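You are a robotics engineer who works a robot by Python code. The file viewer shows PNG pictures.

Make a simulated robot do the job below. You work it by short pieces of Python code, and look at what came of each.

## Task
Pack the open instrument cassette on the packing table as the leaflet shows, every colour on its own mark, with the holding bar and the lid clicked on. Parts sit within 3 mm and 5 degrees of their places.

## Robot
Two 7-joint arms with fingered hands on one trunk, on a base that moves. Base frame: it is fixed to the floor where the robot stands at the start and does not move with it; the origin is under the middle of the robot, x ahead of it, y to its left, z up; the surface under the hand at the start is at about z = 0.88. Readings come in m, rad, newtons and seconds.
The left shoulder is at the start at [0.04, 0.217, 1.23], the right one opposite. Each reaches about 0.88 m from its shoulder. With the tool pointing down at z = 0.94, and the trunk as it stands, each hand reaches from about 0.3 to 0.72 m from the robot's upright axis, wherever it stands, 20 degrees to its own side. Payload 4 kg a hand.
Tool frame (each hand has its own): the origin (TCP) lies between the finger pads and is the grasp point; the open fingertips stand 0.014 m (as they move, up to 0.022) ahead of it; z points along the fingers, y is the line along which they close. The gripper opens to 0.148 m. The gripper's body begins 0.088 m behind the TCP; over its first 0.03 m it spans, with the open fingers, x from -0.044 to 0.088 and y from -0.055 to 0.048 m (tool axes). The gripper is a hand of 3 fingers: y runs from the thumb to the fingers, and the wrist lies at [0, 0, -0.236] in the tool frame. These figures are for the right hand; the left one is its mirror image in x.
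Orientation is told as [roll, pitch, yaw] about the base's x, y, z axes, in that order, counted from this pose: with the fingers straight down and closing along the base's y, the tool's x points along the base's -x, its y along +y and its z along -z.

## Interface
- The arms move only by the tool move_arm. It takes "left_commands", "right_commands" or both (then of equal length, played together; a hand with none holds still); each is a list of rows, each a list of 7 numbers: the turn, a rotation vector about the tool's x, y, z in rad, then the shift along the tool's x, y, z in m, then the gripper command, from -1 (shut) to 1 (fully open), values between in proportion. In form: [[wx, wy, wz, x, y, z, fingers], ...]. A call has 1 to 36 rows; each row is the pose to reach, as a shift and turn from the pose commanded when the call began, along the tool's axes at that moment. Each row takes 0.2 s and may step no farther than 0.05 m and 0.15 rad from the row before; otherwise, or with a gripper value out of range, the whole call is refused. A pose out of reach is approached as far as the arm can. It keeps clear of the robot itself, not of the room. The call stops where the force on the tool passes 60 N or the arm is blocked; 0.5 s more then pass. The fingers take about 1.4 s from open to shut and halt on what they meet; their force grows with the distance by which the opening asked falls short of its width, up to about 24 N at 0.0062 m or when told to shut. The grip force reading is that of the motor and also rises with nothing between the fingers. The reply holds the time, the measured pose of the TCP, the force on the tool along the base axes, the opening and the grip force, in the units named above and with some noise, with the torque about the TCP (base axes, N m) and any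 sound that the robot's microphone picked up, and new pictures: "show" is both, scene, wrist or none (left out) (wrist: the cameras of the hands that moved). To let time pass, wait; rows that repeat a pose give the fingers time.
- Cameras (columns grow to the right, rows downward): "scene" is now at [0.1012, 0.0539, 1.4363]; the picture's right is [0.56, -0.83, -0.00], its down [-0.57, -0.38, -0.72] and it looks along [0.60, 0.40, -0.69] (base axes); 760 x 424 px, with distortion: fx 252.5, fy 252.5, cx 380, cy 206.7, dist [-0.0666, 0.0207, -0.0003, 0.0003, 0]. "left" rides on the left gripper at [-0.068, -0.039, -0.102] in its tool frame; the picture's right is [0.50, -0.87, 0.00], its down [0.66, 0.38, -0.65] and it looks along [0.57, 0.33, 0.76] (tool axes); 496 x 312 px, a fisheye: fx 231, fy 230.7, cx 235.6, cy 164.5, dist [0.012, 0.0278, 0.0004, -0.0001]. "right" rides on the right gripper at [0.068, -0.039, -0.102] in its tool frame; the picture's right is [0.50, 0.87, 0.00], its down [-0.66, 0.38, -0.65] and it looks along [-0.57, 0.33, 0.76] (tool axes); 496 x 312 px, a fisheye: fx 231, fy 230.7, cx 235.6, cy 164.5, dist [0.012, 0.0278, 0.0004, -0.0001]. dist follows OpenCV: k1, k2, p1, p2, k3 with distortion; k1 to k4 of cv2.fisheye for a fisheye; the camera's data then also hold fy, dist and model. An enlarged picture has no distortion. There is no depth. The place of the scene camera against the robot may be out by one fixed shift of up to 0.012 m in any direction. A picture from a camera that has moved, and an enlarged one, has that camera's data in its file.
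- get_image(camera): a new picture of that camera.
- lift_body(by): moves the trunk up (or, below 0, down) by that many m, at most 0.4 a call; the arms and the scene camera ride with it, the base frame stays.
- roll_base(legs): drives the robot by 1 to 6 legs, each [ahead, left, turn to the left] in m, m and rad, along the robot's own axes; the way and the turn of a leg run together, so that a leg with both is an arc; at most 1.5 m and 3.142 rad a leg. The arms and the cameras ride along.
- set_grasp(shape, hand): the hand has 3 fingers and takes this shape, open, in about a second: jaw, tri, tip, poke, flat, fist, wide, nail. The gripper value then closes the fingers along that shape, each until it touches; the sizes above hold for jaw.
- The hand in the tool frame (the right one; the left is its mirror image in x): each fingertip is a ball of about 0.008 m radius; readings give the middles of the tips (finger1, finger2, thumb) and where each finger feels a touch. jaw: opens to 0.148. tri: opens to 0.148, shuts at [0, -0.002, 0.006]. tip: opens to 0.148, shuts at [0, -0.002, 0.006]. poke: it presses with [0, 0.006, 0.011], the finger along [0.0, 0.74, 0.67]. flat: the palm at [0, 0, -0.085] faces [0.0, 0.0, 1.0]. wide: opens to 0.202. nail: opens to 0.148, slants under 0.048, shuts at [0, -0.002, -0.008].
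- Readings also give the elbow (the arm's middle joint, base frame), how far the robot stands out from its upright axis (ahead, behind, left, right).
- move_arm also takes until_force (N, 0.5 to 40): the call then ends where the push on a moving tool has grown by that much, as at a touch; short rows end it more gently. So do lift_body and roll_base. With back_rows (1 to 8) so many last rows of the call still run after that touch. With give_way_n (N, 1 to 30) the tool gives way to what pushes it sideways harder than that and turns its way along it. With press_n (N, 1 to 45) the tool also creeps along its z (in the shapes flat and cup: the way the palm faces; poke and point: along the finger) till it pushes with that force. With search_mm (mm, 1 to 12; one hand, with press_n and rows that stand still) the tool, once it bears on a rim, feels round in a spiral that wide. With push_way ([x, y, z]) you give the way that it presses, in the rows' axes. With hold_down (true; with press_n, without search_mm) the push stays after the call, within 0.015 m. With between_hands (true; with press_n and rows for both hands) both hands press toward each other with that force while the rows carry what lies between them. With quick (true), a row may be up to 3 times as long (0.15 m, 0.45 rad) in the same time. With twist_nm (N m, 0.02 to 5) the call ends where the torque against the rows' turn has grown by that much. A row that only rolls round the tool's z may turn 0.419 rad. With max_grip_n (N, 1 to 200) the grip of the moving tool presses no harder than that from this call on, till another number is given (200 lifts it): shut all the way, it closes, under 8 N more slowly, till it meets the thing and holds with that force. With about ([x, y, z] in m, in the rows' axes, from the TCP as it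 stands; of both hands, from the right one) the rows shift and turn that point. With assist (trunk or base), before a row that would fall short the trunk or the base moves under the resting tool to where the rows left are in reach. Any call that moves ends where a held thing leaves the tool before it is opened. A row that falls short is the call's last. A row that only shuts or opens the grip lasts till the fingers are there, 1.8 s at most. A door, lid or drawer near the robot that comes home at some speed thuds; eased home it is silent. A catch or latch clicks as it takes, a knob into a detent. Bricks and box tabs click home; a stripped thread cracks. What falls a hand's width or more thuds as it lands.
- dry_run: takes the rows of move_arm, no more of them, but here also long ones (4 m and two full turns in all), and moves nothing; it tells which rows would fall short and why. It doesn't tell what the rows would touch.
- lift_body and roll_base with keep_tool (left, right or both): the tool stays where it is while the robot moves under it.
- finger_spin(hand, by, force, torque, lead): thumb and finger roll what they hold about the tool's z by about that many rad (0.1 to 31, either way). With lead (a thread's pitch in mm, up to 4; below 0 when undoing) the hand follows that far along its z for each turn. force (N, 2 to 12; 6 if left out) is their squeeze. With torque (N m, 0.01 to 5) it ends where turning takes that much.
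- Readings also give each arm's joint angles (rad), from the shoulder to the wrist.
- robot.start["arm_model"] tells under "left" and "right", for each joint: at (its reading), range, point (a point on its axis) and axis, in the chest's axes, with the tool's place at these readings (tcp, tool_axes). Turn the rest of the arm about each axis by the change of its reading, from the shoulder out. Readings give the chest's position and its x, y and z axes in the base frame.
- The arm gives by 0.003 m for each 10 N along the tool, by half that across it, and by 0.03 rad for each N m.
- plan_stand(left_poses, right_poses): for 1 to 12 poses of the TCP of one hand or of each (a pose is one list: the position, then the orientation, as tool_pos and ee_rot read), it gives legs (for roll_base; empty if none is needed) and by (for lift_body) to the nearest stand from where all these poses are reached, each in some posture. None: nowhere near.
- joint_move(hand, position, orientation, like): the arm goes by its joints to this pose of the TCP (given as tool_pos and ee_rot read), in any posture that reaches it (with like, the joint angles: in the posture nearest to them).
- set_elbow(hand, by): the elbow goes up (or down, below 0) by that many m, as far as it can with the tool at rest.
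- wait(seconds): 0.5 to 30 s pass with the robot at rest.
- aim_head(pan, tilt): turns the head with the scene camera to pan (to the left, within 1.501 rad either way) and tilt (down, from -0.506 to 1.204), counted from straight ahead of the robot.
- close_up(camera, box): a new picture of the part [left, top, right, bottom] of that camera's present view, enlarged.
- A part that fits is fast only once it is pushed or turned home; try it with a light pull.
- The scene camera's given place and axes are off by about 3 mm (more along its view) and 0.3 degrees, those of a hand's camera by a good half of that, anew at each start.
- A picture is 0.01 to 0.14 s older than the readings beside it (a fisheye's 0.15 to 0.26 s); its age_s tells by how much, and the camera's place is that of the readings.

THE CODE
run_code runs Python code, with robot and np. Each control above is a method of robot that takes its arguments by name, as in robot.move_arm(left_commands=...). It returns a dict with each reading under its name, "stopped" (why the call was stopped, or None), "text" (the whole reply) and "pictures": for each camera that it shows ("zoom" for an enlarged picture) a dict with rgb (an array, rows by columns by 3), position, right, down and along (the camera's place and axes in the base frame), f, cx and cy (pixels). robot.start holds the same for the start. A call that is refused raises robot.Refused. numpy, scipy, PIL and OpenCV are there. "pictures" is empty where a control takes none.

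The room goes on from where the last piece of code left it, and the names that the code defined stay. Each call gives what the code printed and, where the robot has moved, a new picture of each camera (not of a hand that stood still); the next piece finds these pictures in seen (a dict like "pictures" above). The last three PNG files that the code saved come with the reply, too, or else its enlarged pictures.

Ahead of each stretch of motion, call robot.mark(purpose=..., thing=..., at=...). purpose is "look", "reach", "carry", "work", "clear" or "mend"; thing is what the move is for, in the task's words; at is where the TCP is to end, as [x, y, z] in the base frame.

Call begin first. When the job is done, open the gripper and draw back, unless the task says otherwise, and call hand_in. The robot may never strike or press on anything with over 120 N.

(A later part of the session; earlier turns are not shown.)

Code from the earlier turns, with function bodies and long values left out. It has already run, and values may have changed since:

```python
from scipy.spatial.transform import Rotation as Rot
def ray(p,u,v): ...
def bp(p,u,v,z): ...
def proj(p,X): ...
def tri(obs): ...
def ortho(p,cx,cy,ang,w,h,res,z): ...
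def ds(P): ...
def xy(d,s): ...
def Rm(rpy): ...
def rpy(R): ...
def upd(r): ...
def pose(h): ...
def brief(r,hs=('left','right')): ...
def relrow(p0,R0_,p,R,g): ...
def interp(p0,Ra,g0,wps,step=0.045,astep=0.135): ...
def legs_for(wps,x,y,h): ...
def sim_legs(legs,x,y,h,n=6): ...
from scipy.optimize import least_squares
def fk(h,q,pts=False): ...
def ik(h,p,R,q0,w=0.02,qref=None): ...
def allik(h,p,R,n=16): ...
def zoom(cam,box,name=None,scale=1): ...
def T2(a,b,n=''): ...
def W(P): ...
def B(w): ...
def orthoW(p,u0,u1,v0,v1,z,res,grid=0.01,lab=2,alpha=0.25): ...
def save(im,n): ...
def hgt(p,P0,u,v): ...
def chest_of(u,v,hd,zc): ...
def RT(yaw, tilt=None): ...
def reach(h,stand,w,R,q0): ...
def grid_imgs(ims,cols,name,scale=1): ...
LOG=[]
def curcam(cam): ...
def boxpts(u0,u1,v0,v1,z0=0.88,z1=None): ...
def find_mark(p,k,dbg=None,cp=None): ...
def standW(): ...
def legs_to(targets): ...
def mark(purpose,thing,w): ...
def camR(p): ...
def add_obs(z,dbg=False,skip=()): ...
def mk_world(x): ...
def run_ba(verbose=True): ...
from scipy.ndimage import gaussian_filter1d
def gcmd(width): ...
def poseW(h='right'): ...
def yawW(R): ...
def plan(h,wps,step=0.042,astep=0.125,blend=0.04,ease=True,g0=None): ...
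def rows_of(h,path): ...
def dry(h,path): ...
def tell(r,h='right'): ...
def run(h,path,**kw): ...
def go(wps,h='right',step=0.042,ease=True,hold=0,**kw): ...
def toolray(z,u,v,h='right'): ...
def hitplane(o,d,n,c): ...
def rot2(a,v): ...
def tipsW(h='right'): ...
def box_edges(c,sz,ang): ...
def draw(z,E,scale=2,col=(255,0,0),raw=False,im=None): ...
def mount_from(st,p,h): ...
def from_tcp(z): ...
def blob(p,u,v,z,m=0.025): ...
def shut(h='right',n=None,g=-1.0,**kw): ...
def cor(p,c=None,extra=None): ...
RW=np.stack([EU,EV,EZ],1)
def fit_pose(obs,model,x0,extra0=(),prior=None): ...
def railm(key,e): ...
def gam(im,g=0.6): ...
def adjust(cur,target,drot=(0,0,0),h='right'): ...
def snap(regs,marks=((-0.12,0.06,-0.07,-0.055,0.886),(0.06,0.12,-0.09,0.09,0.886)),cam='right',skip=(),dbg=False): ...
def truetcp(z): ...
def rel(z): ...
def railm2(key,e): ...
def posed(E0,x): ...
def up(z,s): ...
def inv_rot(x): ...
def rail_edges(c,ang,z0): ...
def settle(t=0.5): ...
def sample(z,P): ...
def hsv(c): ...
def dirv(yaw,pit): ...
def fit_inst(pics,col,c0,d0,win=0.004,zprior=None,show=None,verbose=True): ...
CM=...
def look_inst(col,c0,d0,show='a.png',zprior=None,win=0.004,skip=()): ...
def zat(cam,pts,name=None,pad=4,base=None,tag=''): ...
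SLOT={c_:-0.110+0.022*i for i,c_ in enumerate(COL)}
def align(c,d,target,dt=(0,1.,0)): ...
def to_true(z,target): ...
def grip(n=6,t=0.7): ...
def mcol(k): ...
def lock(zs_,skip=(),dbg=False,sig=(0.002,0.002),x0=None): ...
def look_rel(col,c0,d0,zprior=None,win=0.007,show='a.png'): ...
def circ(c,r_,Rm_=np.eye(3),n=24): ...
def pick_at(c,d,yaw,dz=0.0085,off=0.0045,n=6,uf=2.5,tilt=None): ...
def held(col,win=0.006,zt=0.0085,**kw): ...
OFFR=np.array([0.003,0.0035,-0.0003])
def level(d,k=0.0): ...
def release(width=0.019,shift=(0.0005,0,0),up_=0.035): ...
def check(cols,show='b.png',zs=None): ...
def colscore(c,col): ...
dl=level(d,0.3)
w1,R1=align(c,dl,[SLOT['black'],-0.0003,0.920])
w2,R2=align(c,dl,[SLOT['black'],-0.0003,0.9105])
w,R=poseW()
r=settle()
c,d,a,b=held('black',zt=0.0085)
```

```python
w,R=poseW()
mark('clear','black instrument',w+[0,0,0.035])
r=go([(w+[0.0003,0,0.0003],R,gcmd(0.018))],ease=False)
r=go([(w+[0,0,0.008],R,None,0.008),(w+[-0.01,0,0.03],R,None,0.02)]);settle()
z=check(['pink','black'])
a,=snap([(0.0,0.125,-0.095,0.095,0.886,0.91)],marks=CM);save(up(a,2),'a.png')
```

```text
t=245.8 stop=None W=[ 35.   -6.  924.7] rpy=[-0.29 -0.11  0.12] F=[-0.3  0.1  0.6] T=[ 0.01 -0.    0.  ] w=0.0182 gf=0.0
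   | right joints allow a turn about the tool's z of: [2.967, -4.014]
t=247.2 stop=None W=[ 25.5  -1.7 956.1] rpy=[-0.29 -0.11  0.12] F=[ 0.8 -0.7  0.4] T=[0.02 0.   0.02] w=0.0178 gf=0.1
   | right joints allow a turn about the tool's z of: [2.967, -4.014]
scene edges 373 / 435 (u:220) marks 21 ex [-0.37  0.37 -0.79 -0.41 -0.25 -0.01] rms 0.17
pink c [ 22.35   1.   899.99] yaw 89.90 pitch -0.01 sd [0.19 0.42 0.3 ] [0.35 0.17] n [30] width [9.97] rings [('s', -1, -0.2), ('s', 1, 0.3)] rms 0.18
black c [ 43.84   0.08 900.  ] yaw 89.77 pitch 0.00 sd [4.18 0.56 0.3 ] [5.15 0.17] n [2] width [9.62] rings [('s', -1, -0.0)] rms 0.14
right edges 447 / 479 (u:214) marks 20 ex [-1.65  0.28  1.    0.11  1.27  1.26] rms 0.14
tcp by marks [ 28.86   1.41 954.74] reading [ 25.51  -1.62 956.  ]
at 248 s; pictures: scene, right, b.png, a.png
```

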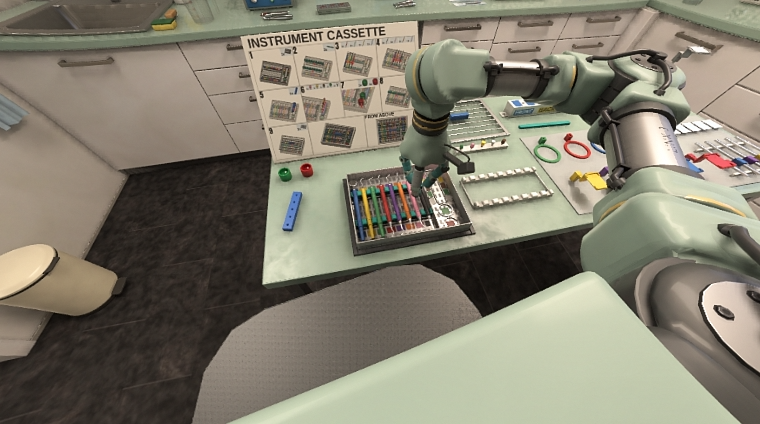

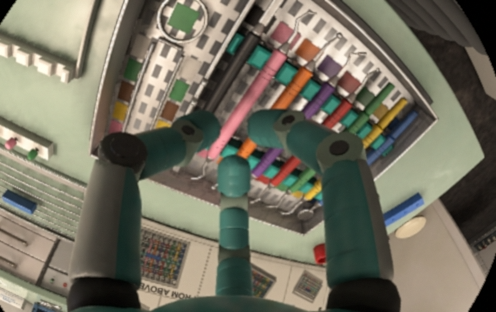

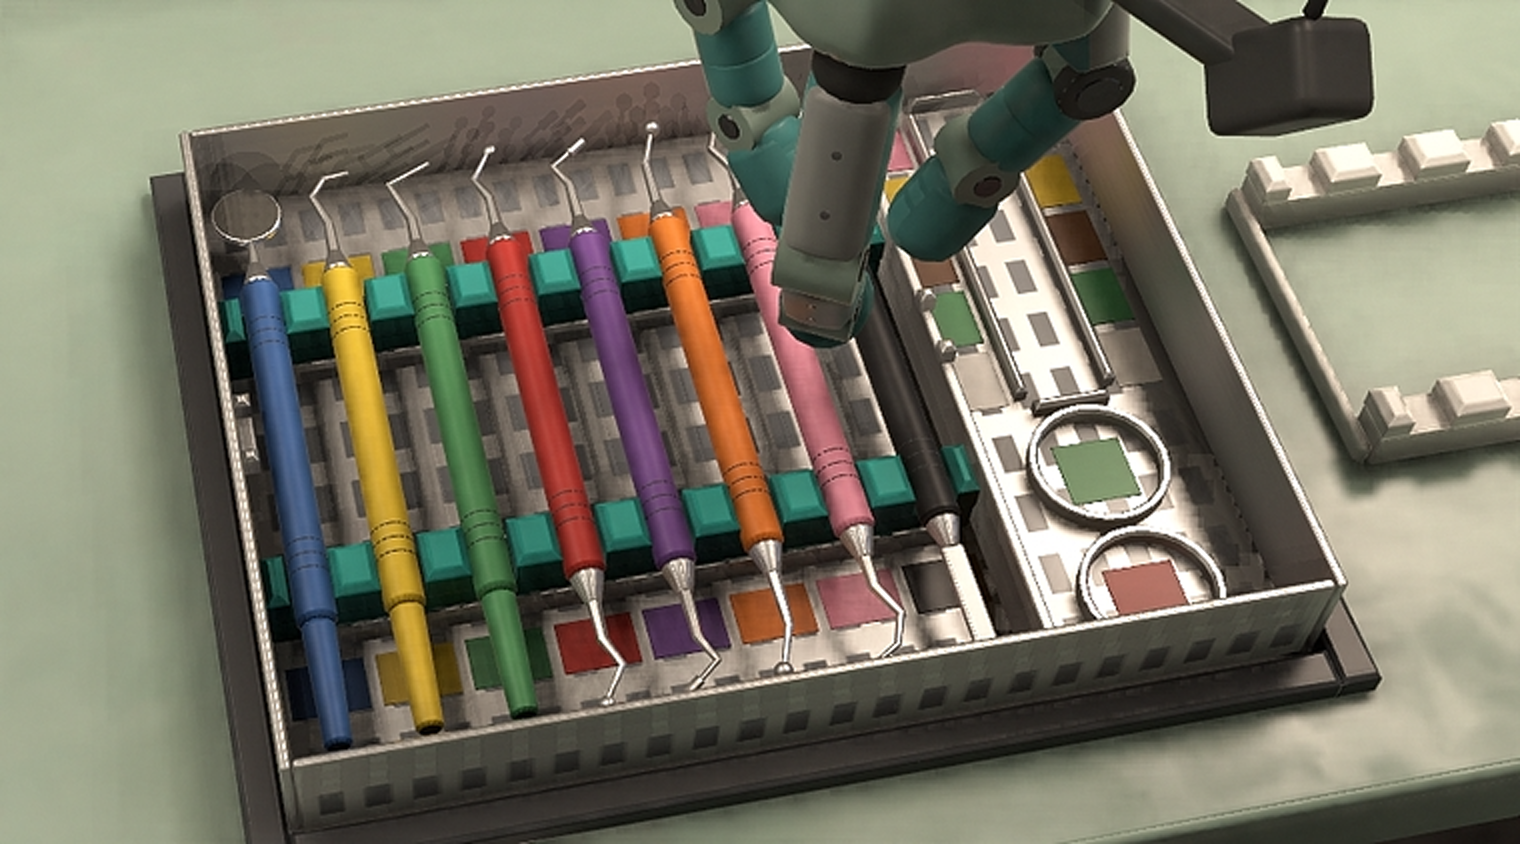

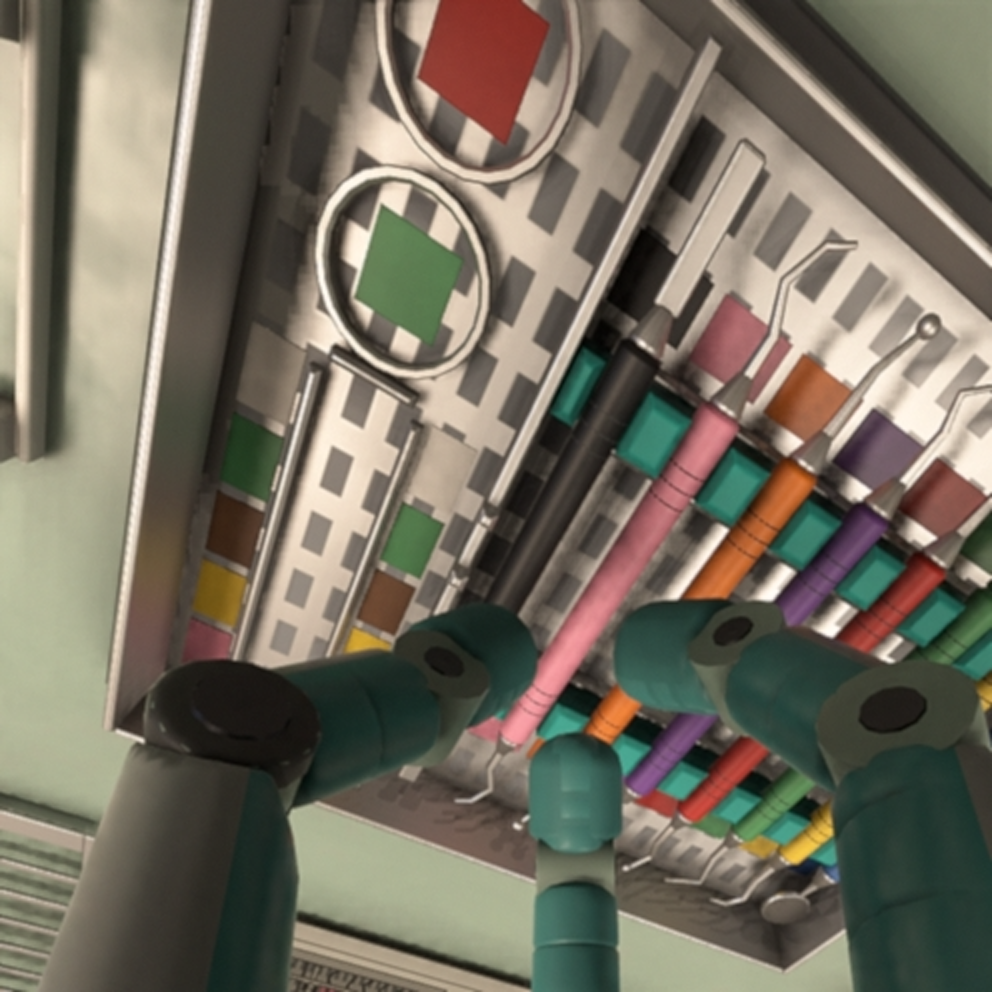

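```python
zb,=snap([(-0.295,-0.23,-0.03,0.095,0.881,0.90)],marks=((-0.12,0.12,-0.09,0.09,0.886),),cam='scene')
print(zb['rgb'].shape)
save(up(zb,2),'a.png')
```

```text
scene edges 376 / 440 (u:222) marks 21 ex [-0.34  0.32 -0.8  -0.49 -0.29  0.02] rms 0.17
(422, 760, 3)
at 248 s; pictures: a.png
```

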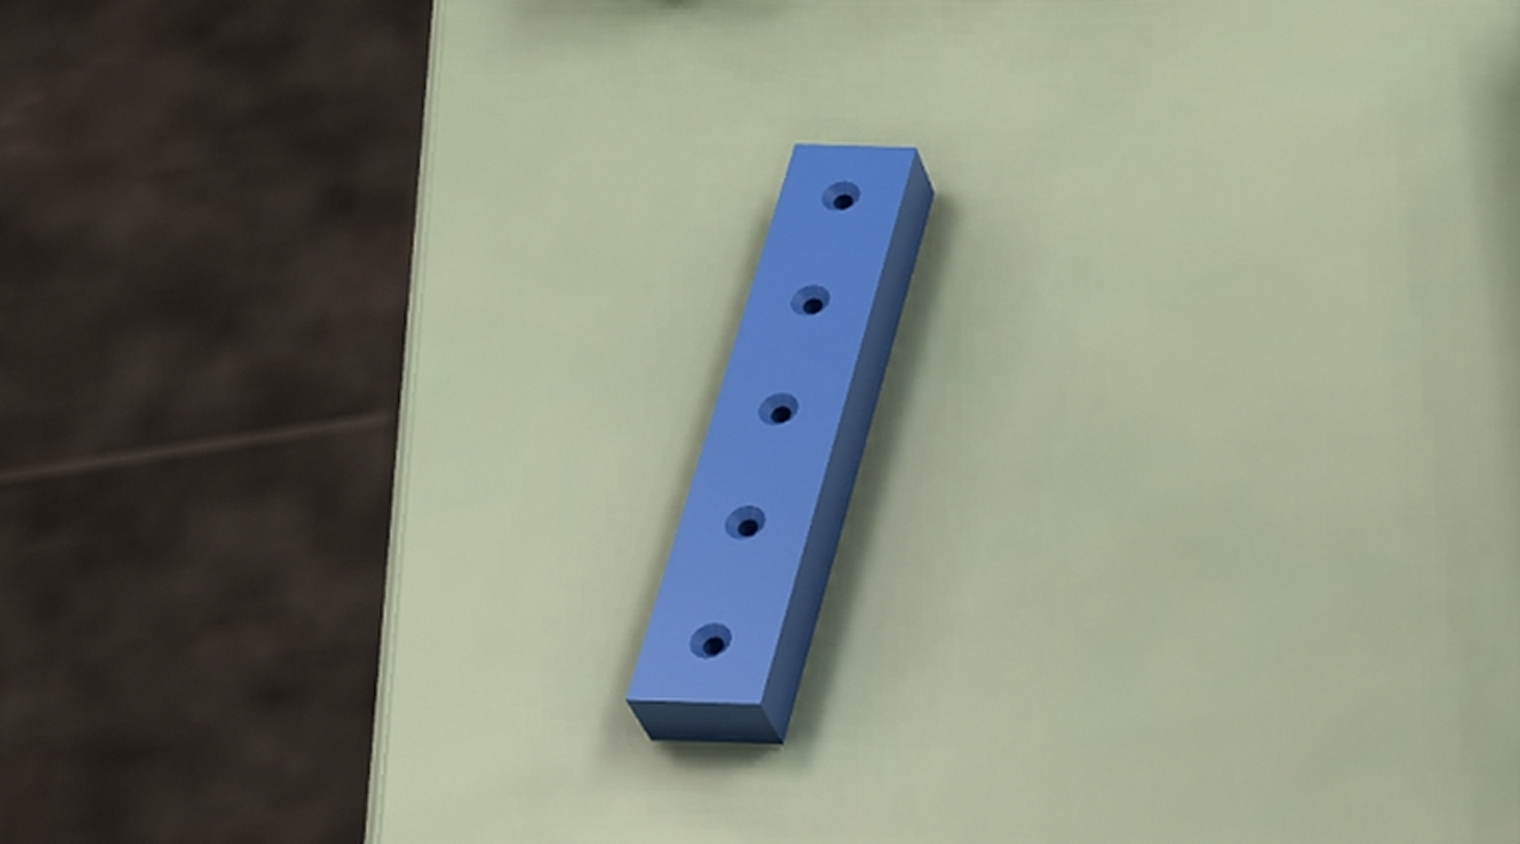

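```python
def blk(key,e):
    wd,L,H,p=e if len(e) else BL
    if key[0]=='h': return (0,(key[1]-2)*p,H)
    return (key[0]*wd/2,key[1]*L/2,key[2]*H)
obs=[(zb,2,795.5,144,(-1,1,1)),(zb,2,917,148,(1,1,1)),(zb,2,934,192,(1,1,0)),(zb,2,626.5,700,(-1,-1,1)),(zb,2,761,703,(1,-1,1)),(zb,2,783,743,(1,-1,0)),(zb,2,652,739.5,(-1,-1,0)),
 (zb,2,841,196,('h',4)),(zb,2,810,300.5,('h',3)),(zb,2,778,409,('h',2)),(zb,2,745,522.5,('h',1)),(zb,2,711,640,('h',0))]
xb=fit_pose(obs,blk,[-0.262,0.033,0.881,0,0,-0.19],[0.02,0.105,0.012,0.021],prior=lambda x:[(x[2]-0.881)/0.0002,x[3]/0.001,x[4]/0.001])
q=cor(zb)
for (u,v) in [(691,640),(731,640)]: print(W(bp(q,u/2,v/2,0.881+xb[8])))
for (u,v) in [(704,645),(724,645)]: print(W(bp(q,u/2,v/2,0.881+xb[8]-0.0015)))
zq,=snap([(0.19,0.35,0.135,0.16,0.881,0.92)],marks=((-0.12,0.12,-0.09,0.09,0.886),),cam='scene')
save(up(zq,2),'a.png')
```

```text
pos [-259.74   31.77  881.  ] deg [ -0.    -0.   -13.17] extra [ 19.95 105.15  11.8   21.04] | sd [0.16 0.33 0.2 ] [0.06 0.06 0.16]
  res [-0.1  0.  -0.4 -0.2  0.1  0.  -0.  -0.3 -0.2  0.2  0.1  0.1 -0.2 -0.2 -0.   0.1  0.2  0.   0.3  0.   0.3 -0.1  0.1  0.2  0.  -0.  -0. ]
[-0.2722 -0.0087  0.8928]
[-0.2664 -0.0098  0.8928]
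[-0.2707 -0.0089  0.8913]
[-0.2678 -0.0095  0.8913]
scene edges 369 / 435 (u:216) marks 21 ex [-0.38  0.37 -0.79 -0.41 -0.23 -0.01] rms 0.17
at 248 s; pictures: a.png
```

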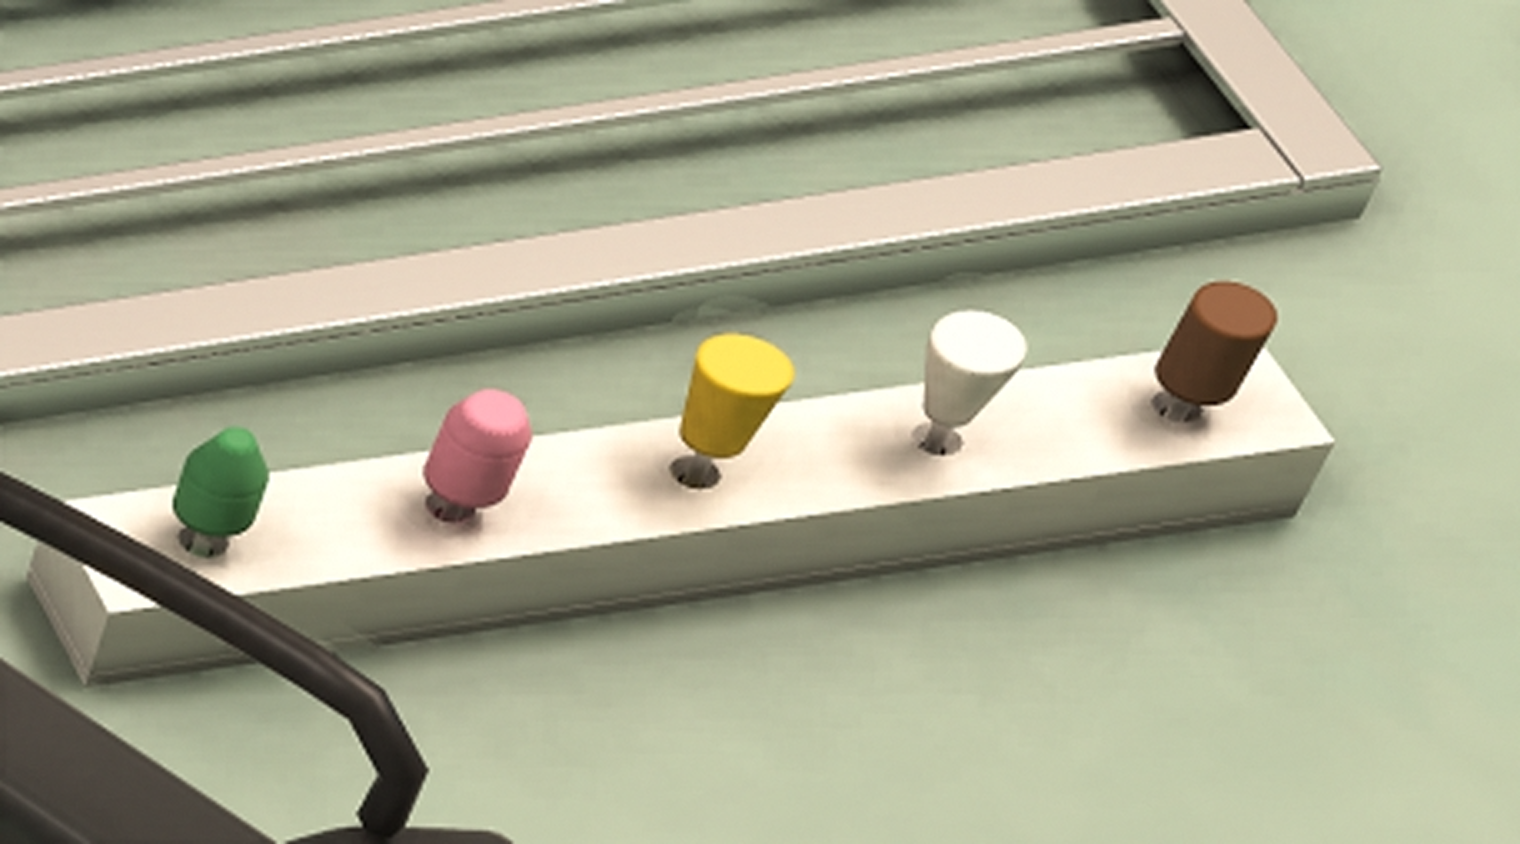

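```python
BL=(0.020,0.105,0.012,0.021)
def blk_edges():
    E=box_edges((0,0,0.006),(0.020,0.105,0.012),0)
    for k in range(5): E+=circ((0,(k-2)*0.021,0.012),0.003,n=16)
    return E
def blk_samples():
    S=[]  # point, tangent, inward (in the top face)
    for s in np.arange(-0.050,0.0501,0.002):
        for sg in(-1,1): S.append(((sg*0.010,s,0.012),(0,1,0),(-sg,0,0)))
    for s in np.arange(-0.008,0.0081,0.001):
        for sg in(-1,1): S.append(((s,sg*0.0525,0.012),(1,0,0),(0,-sg,0)))
    for k in range(5):
        for t in np.radians(np.arange(0,360,20)): S.append(((0.003*np.cos(t),(k-2)*0.021+0.003*np.sin(t),0.012),(-np.sin(t),np.cos(t),0),(np.cos(t),np.sin(t),0)))
    return np.array(S,float)
def fit_blk(pics,x0,prior=None,wins=(0.004,0.0015,0.0008),show='a.png',verbose=True):
    S=blk_samples();x=np.array(x0[:6],float);xi=x.copy()
    for win in wins:
        Rr=Rot.from_euler('xyz',x[3:6]).as_matrix();M=[]
        for z in pics:
            o=W(cor(z)['position'])
            for i,(p,t,n) in enumerate(S):
                hole=i>=len(S)-90
                if hole and win>0.001: continue
                P=x[:3]+Rr@p;N=Rr@n;wn=min(win,0.0006) if hole else win;ts=np.arange(-wn-0.0006,wn+0.0006,0.00004)
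                cc=sample(z,P+ts[:,None]*N)
                if np.isnan(cc).any(): continue
                bl=colscore(cc,'blue');g=np.linalg.norm(gaussian_filter1d(cc,3,axis=0,order=1),axis=1)
                ok=np.zeros(len(ts),bool);ok[12:-15]=bl[26:len(ts)-1]>0.5
                # the first strong edge coming from the inside of the top face
                g2=g*ok
                if g2.max()<0.5: continue
                cand=[k for k in range(13,len(ts)-16) if g2[k]>=g2[k-1] and g2[k]>=g2[k+1] and g2[k]>max(0.5,0.22*g2.max())]
                if not cand: continue
                k=cand[-1] if not hole else max(cand,key=lambda k:g2[k])
                out=cc[max(0,k-12)];h_=hsv(out[None])[0]
                if 140<h_[0]<190 and h_[1]>0.25: continue
                M.append((z,o,P+ts[k]*N,p,t))
        def f(x):
            Rr=Rot.from_euler('xyz',x[3:6]).as_matrix();res=[]
            for z,o,Q,p,t in M:
                n=np.cross(Rr@t,Q-o);n/=np.linalg.norm(n);res.append((x[:3]+Rr@p-o)@n/(0.0003 if z['cam']=='right' else 0.0005))
            res+=list((x[:3]-xi[:3])/0.01)+list((x[3:]-xi[3:])/0.1)
            if prior is not None: res+=list(prior(x))
            return np.array(res)
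        s=least_squares(f,x,x_scale=0.001,loss='cauchy');x=s.x
    sd=np.sqrt(np.diag(np.linalg.pinv(s.jac.T@s.jac)))
    if verbose: print('block',np.round(x[:3]*1000,2),np.round(np.degrees(x[3:]),2),'sd',np.round(sd[:3]*1000,2),np.round(np.degrees(sd[3:]),2),'n',[sum(m[0] is z for m in M) for z in pics],'med %.2f'%np.median(np.abs(s.fun[:len(M)])))
    if show: showE(pics,posed(blk_edges(),x),show)
    return x
def showE(pics,E,name,col=(255,255,0)):
    ims=[draw(z,E,800/max(z['rgb'].shape[:2]) if z['cam']=='right' else 1.3,col=col) for z in pics]
    Hh=max(i.shape[0] for i in ims);save(np.hstack([np.pad(i,((0,Hh-i.shape[0]),(0,0),(0,0))) for i in ims]),name)
flat=lambda zz:(lambda x:[(x[2]-zz)/0.0001,x[3]/0.0005,x[4]/0.0005])
xb2=fit_blk([zb],xb,prior=flat(0.881),show=None)
yaw=np.degrees(xb2[5]);R=RT(yaw)
t=np.r_[xb2[:2],0.93]-OFFR+RW.T@R@np.array([0,0.0068,0])
path=plan('right',[(np.array([-0.12,0.015,0.96]),RT(yaw/2),gcmd(0.035)),(t+[0.015,0,0.022],R,gcmd(0.044)),(t,R,None,0.02)])
dry('right',path)
```

```text
block [-259.82   31.68  881.  ] [ -0.     0.   -13.22] sd [0.06 0.11 0.1 ] [0.03 0.03 0.09] n [224] med 0.10
11 rows; every row is in reach
right
at 248 s; pictures: scene
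```

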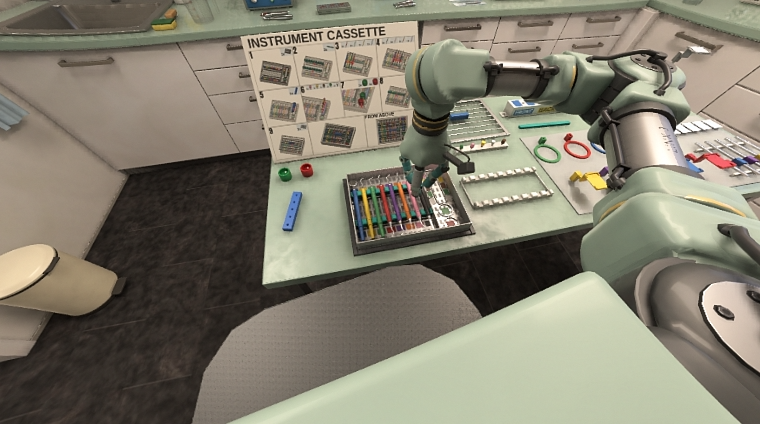

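```python
mark('reach','blue bur block',np.r_[t[:2],0.898])
r=run('right',path);settle()
a=rel(zat('right',boxpts(-0.295,-0.235,-0.03,0.09,0.881,0.895),pad=2))
x0=xb2.copy();x0[:3]-=OFFR
xr=fit_blk([a],x0,prior=lambda x:[(x[2]-0.881)/0.002,x[3]/0.004,x[4]/0.004])
```

```text
t=250.3 stop=None W=[-270.1   30.4  928.8] rpy=[  0.06   0.06 -13.35] F=[-0.5 -0.7  0.2] T=[0.02 0.   0.04] w=0.0420 gf=0.1
   | right joints allow a turn about the tool's z of: [2.967, -4.363]
block [-262.81   28.19  881.81] [ -0.08  -0.03 -13.17] sd [0.06 0.12 0.23] [0.18 0.22 0.06] n [219] med 0.11
at 251 s; pictures: scene, right, a.png
```

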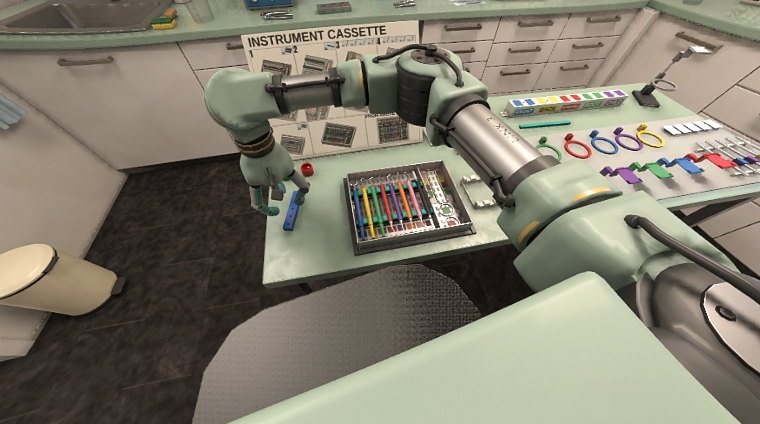

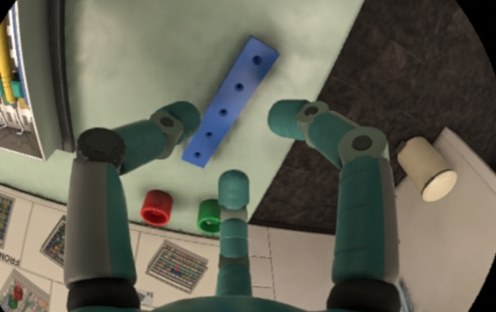

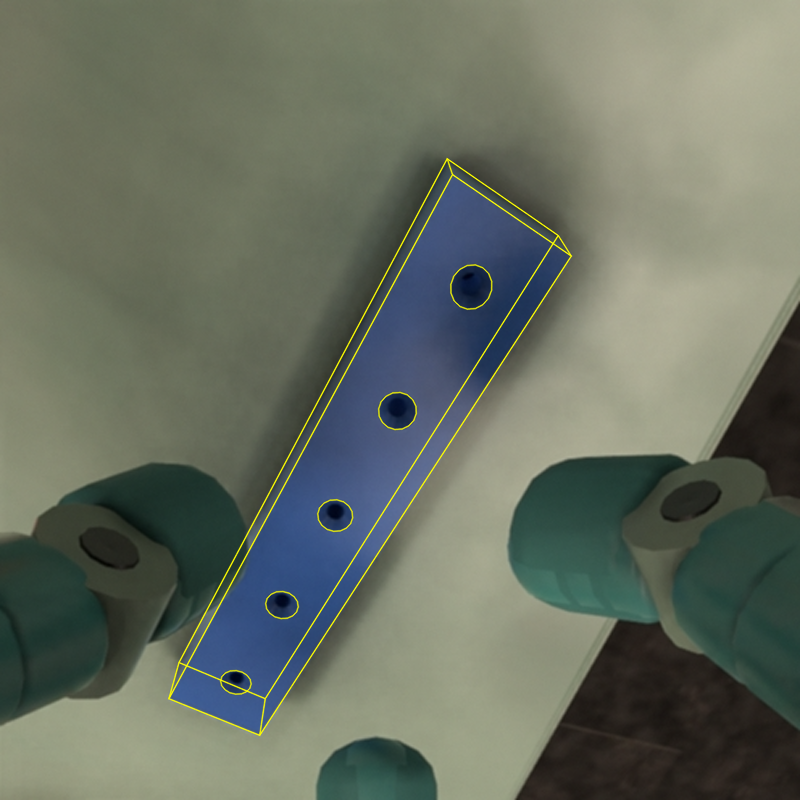

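```python
R=RT(-13.2);t=np.r_[xr[:2],xr[2]+0.0163]+RW.T@R@np.array([0,0.0068,0])
r=go([(t+[0,0,0.012],R,None,0.012),(t,R,None,0.005)],until_force=2.5)
r=grip(6)
a=rel(zat('right',boxpts(-0.295,-0.235,-0.03,0.09,0.881,0.895),pad=2))
xr2=fit_blk([a],xr,prior=lambda x:[(x[2]-0.881)/0.002,x[3]/0.02,x[4]/0.02])
w,R=poseW();print(R.T@RW@(xr2[:3]-w))
```

```text
t=252.7 stop=None W=[-269.8   28.6  898.3] rpy=[  0.17   0.06 -13.23] F=[-0.6 -0.  -0.3] T=[-0.02  0.01  0.01] w=0.0420 gf=0.1
   | right joints allow a turn about the tool's z of: [2.967, -4.189]
t=254.6 stop=None W=[-268.5   28.9  900.1] rpy=[  0.34   0.06 -13.23] F=[-1.   0.3  2. ] T=[ 0.03  0.06 -0.01] w=0.0240 gf=6.3
   | right_mean force: [0.01, -0.12, 1.01]
   | right_touch: [[0.0124, 0.0038, 0.0094], [-0.009, 0.0035, 0.0099], [0.0, -0.0156, 0.0079]]
   tips [[0.0119, 0.0089, 0.0031], [-0.0085, 0.0079, 0.0041], [-0.0002, -0.0221, 0.006]]
block [-262.03   27.43  883.43] [ -0.33  -0.72 -14.48] sd [0.15 0.18 0.26] [0.21 0.62 0.09] n [203] med 0.12
[-0.     -0.0068  0.0166]
at 255 s; pictures: scene, right, a.png
```

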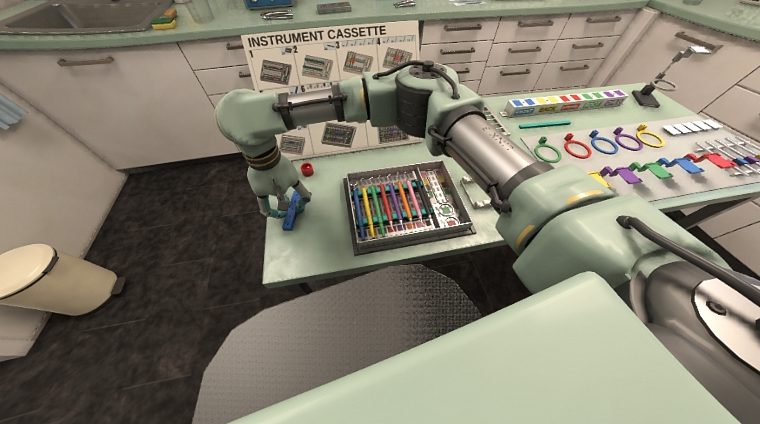

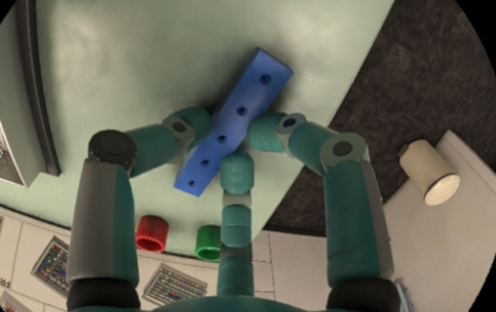

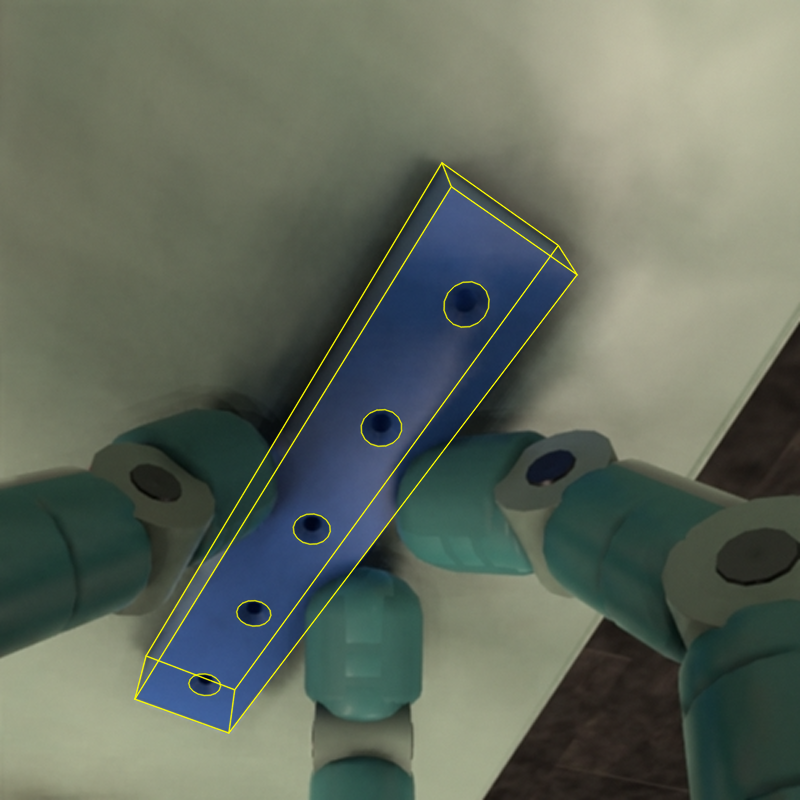

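```python
w,R=poseW()
PK=np.array([0.0915,0.038,0.8862])
t=PK-OFFR+[-0.0068,0,0];t[2]=0.94
mark('carry','blue bur block',np.r_[t[:2],0.917])
r=go([(w+[0,0,0.012],R,None,0.007),(w+[0.02,0,0.055],RT(-11),None,0.025),(t+[-0.04,0,0.016],RT(1.2),None),(t,RT(1.2),None,0.02)]);settle()
def look_blk(x0,prior=None,show='a.png'):
    c=x0[:3];reg=(c[0]-0.02,c[0]+0.02,c[1]-0.06,c[1]+0.06,0.886,c[2]+0.012)
    a,=snap([reg],marks=CM);b,=snap([(c[0]-0.04,c[0]+0.04,c[1]-0.065,c[1]+0.065,0.886,c[2]+0.012)],marks=((-0.12,0.12,-0.09,0.09,0.886),),cam='scene')
    x=fit_blk([a,b],x0,prior=prior,show=show);t,Rt=truetcp(a);print('in tool',np.round(Rt.T@RW@(x[:3]-t)*1000,1));return x,a,b
w,R=poseW();x0=np.r_[w+OFFR+RW.T@R@np.array([0,-0.0068,0.0166]),0,0,0]
x,a,b=look_blk(x0)
```

```text
t=258.0 stop=None W=[ 82.9  35.  943.1] rpy=[-0.34 -0.17  1.15] F=[ 0.2 -0.3 -0.3] T=[-0.   -0.01  0.02] w=0.0220 gf=5.8
   | right_touch: [[0.0111, 0.0041, 0.0119], [-0.0071, 0.0032, 0.014], [0.0004, -0.0151, 0.0075]]
   | right joints allow a turn about the tool's z of: [2.967, -3.84]
right edges 313 / 372 (u:138) marks 14 ex [-2.88  1.38  1.48  0.26 -0.01  0.28] rms 0.13
tcp by marks [ 84.51  38.81 941.74] reading [ 82.72  34.79 942.9 ]
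scene edges 374 / 417 (u:215) marks 19 ex [-0.4   0.41 -0.92 -0.42 -0.17  0.06] rms 0.15
block [ 92.7   38.78 924.42] [ -2.51 -13.4    0.9 ] sd [0.08 0.06 0.09] [0.08 0.37 0.07] n [197, 107] med 0.11
in tool [ 0.2 -8.1 17.4]
at 258 s; pictures: scene, right, a.png
```

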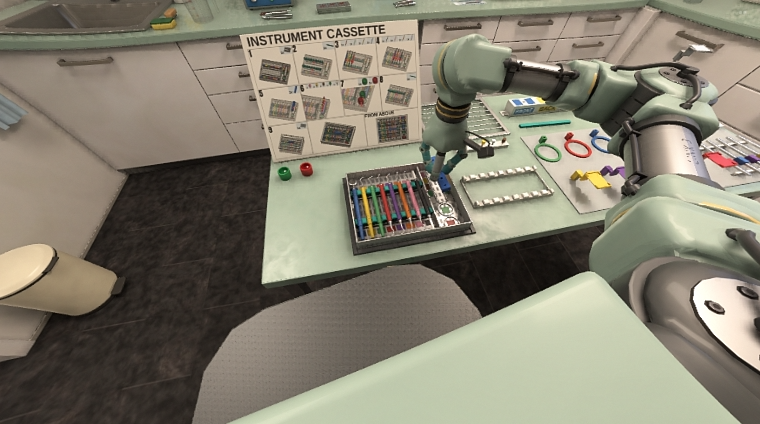

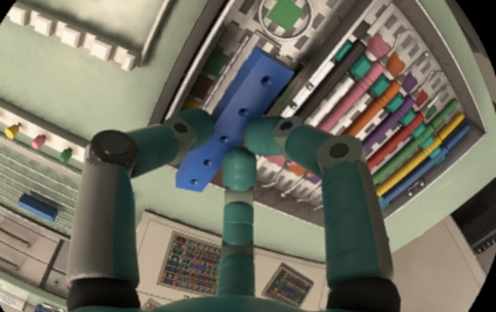

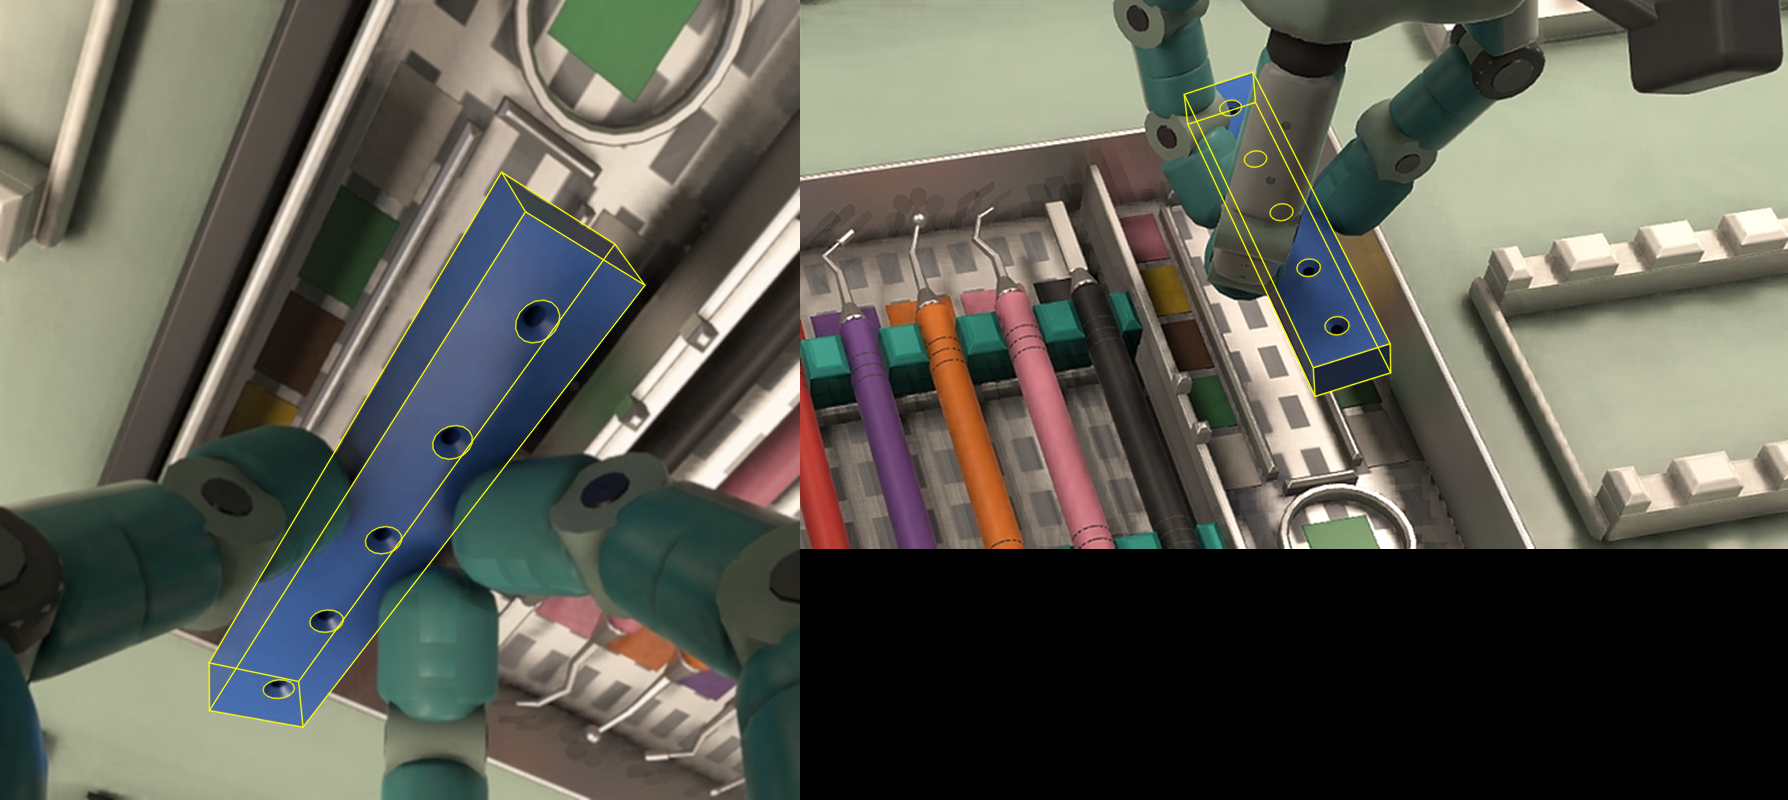

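```python
dr=(2.3,0,-0.9)
w1,R1=adjust(x[:3],[0.0913,0.038,0.909],dr);w2,R2=adjust(x[:3],[0.0913,0.038,0.8975],dr)
print(w1,w2)
r=go([(w1,R1,None,0.012),(w2,R2,None,0.005)],until_force=2);settle()
x0=x.copy();x0[:3]=poseW()[0]-w2+[0.0913,0.038,0.8975];x0[3]+=np.radians(2.3);x0[5]=0
x,a,b=look_blk(x0)
```

```text
[0.0813 0.0334 0.9273] [0.0813 0.0334 0.9158]
t=260.3 stop=None W=[ 79.7  33.  915.5] rpy=[-0.52 -2.12  0.23] F=[-0.1  0.3 -0.7] T=[ 0.06 -0.02  0.  ] w=0.0220 gf=6.1
   | right_touch: [[0.0112, 0.0045, 0.0124], [-0.0081, 0.0044, 0.0118], [-0.0006, -0.015, 0.0077]]
   | right joints allow a turn about the tool's z of: [2.793, -3.665]
right edges 278 / 320 (u:106) marks 15 ex [-0.88 -0.16  0.54  1.28  0.34  0.64] rms 0.13
tcp by marks [ 82.78  36.91 914.36] reading [ 79.92  32.86 915.4 ]
scene edges 362 / 420 (u:205) marks 22 ex [-0.12  0.37 -0.7  -0.39 -0.68 -0.04] rms 0.16
block [ 91.    37.45 897.  ] [ -0.17 -13.44  -0.52] sd [0.08 0.07 0.09] [0.08 0.37 0.06] n [200, 107] med 0.11
in tool [ 0.2 -8.1 17.4]
at 261 s; pictures: scene, right, a.png
```

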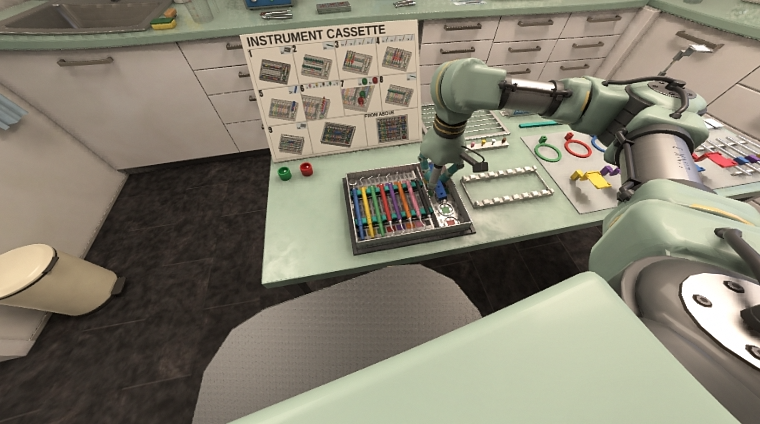

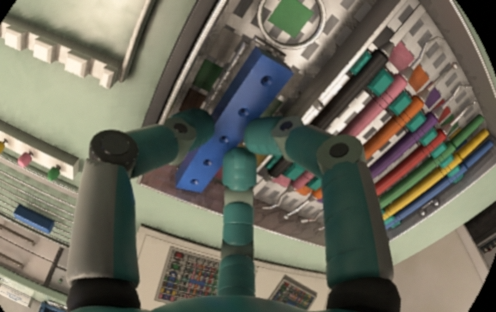

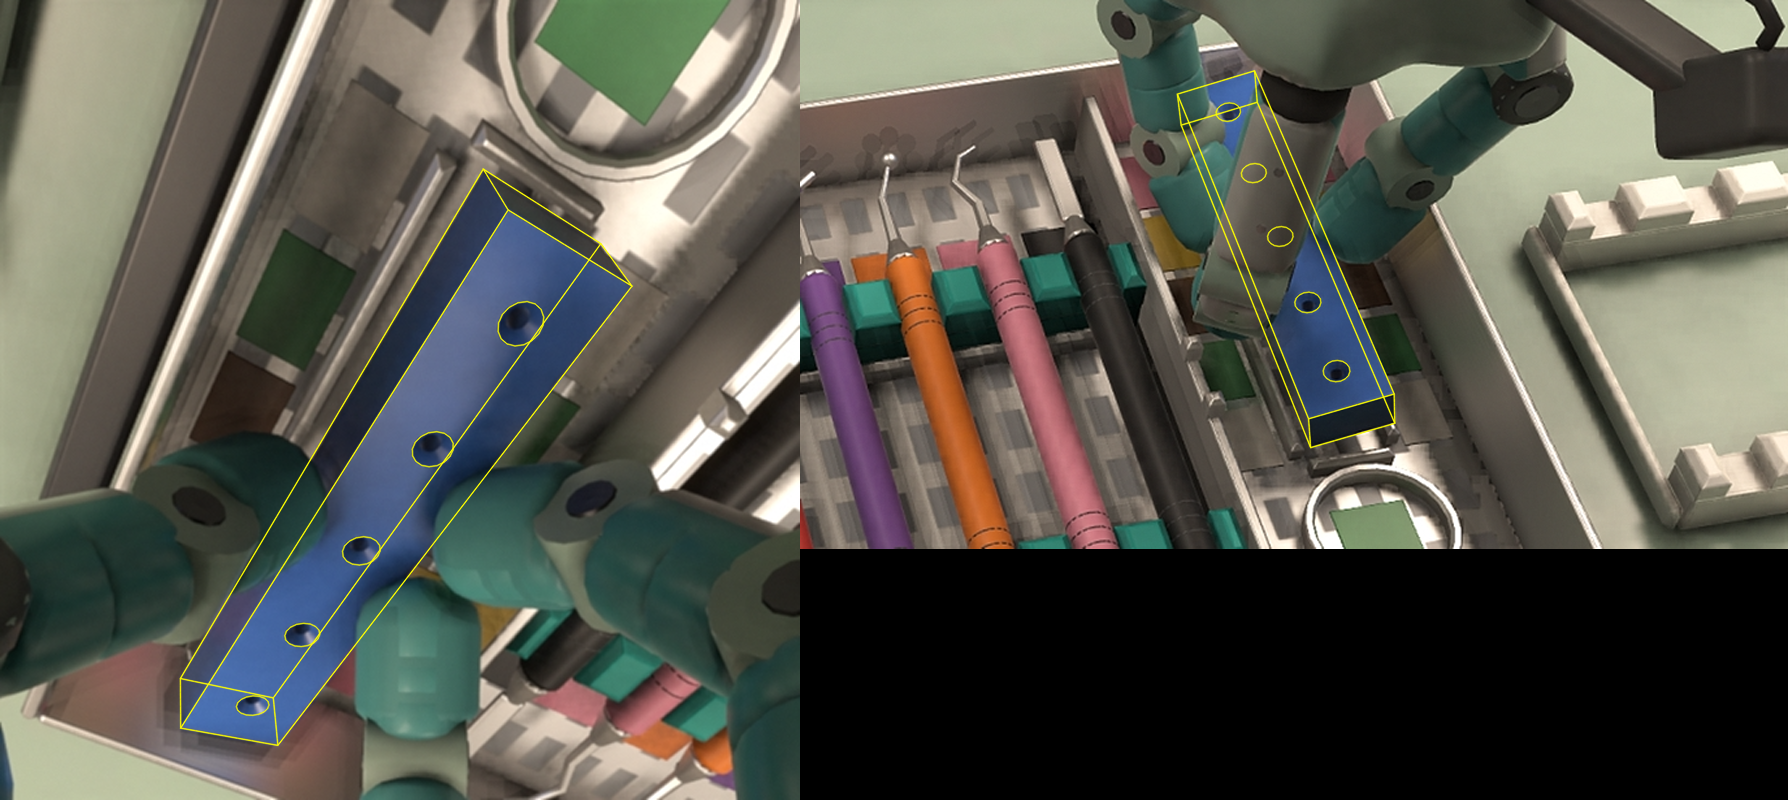

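```python
E=[(np.array([u,-0.011,0.891]),np.array([u,0.087,0.891])) for u in(0.0795,0.1035)]+[(np.array([0.083,v,0.891]),np.array([0.100,v,0.891])) for v in(-0.0165,0.0925)]
E+=box_edges((0.0915,0.038,0.8862),(0.020,0.105,0),0)
zs=[l for l in LOG if l['cam']=='right' and abs(l['t']-247.7)<0.6 and 'ex' in l]
print([(l['tag'],l['t']) for l in zs])
ims=[draw(a,E,2.2,col=(255,0,255))]
save(ims[0],'a.png')
save(draw(b,E,2.2,col=(255,0,255)),'b.png')
```

```text
[('marks', 247.7), ('marks', 247.7), ('marks', 247.7), ('marks', 247.7), ('', 247.7)]
at 261 s; pictures: a.png, b.png
```

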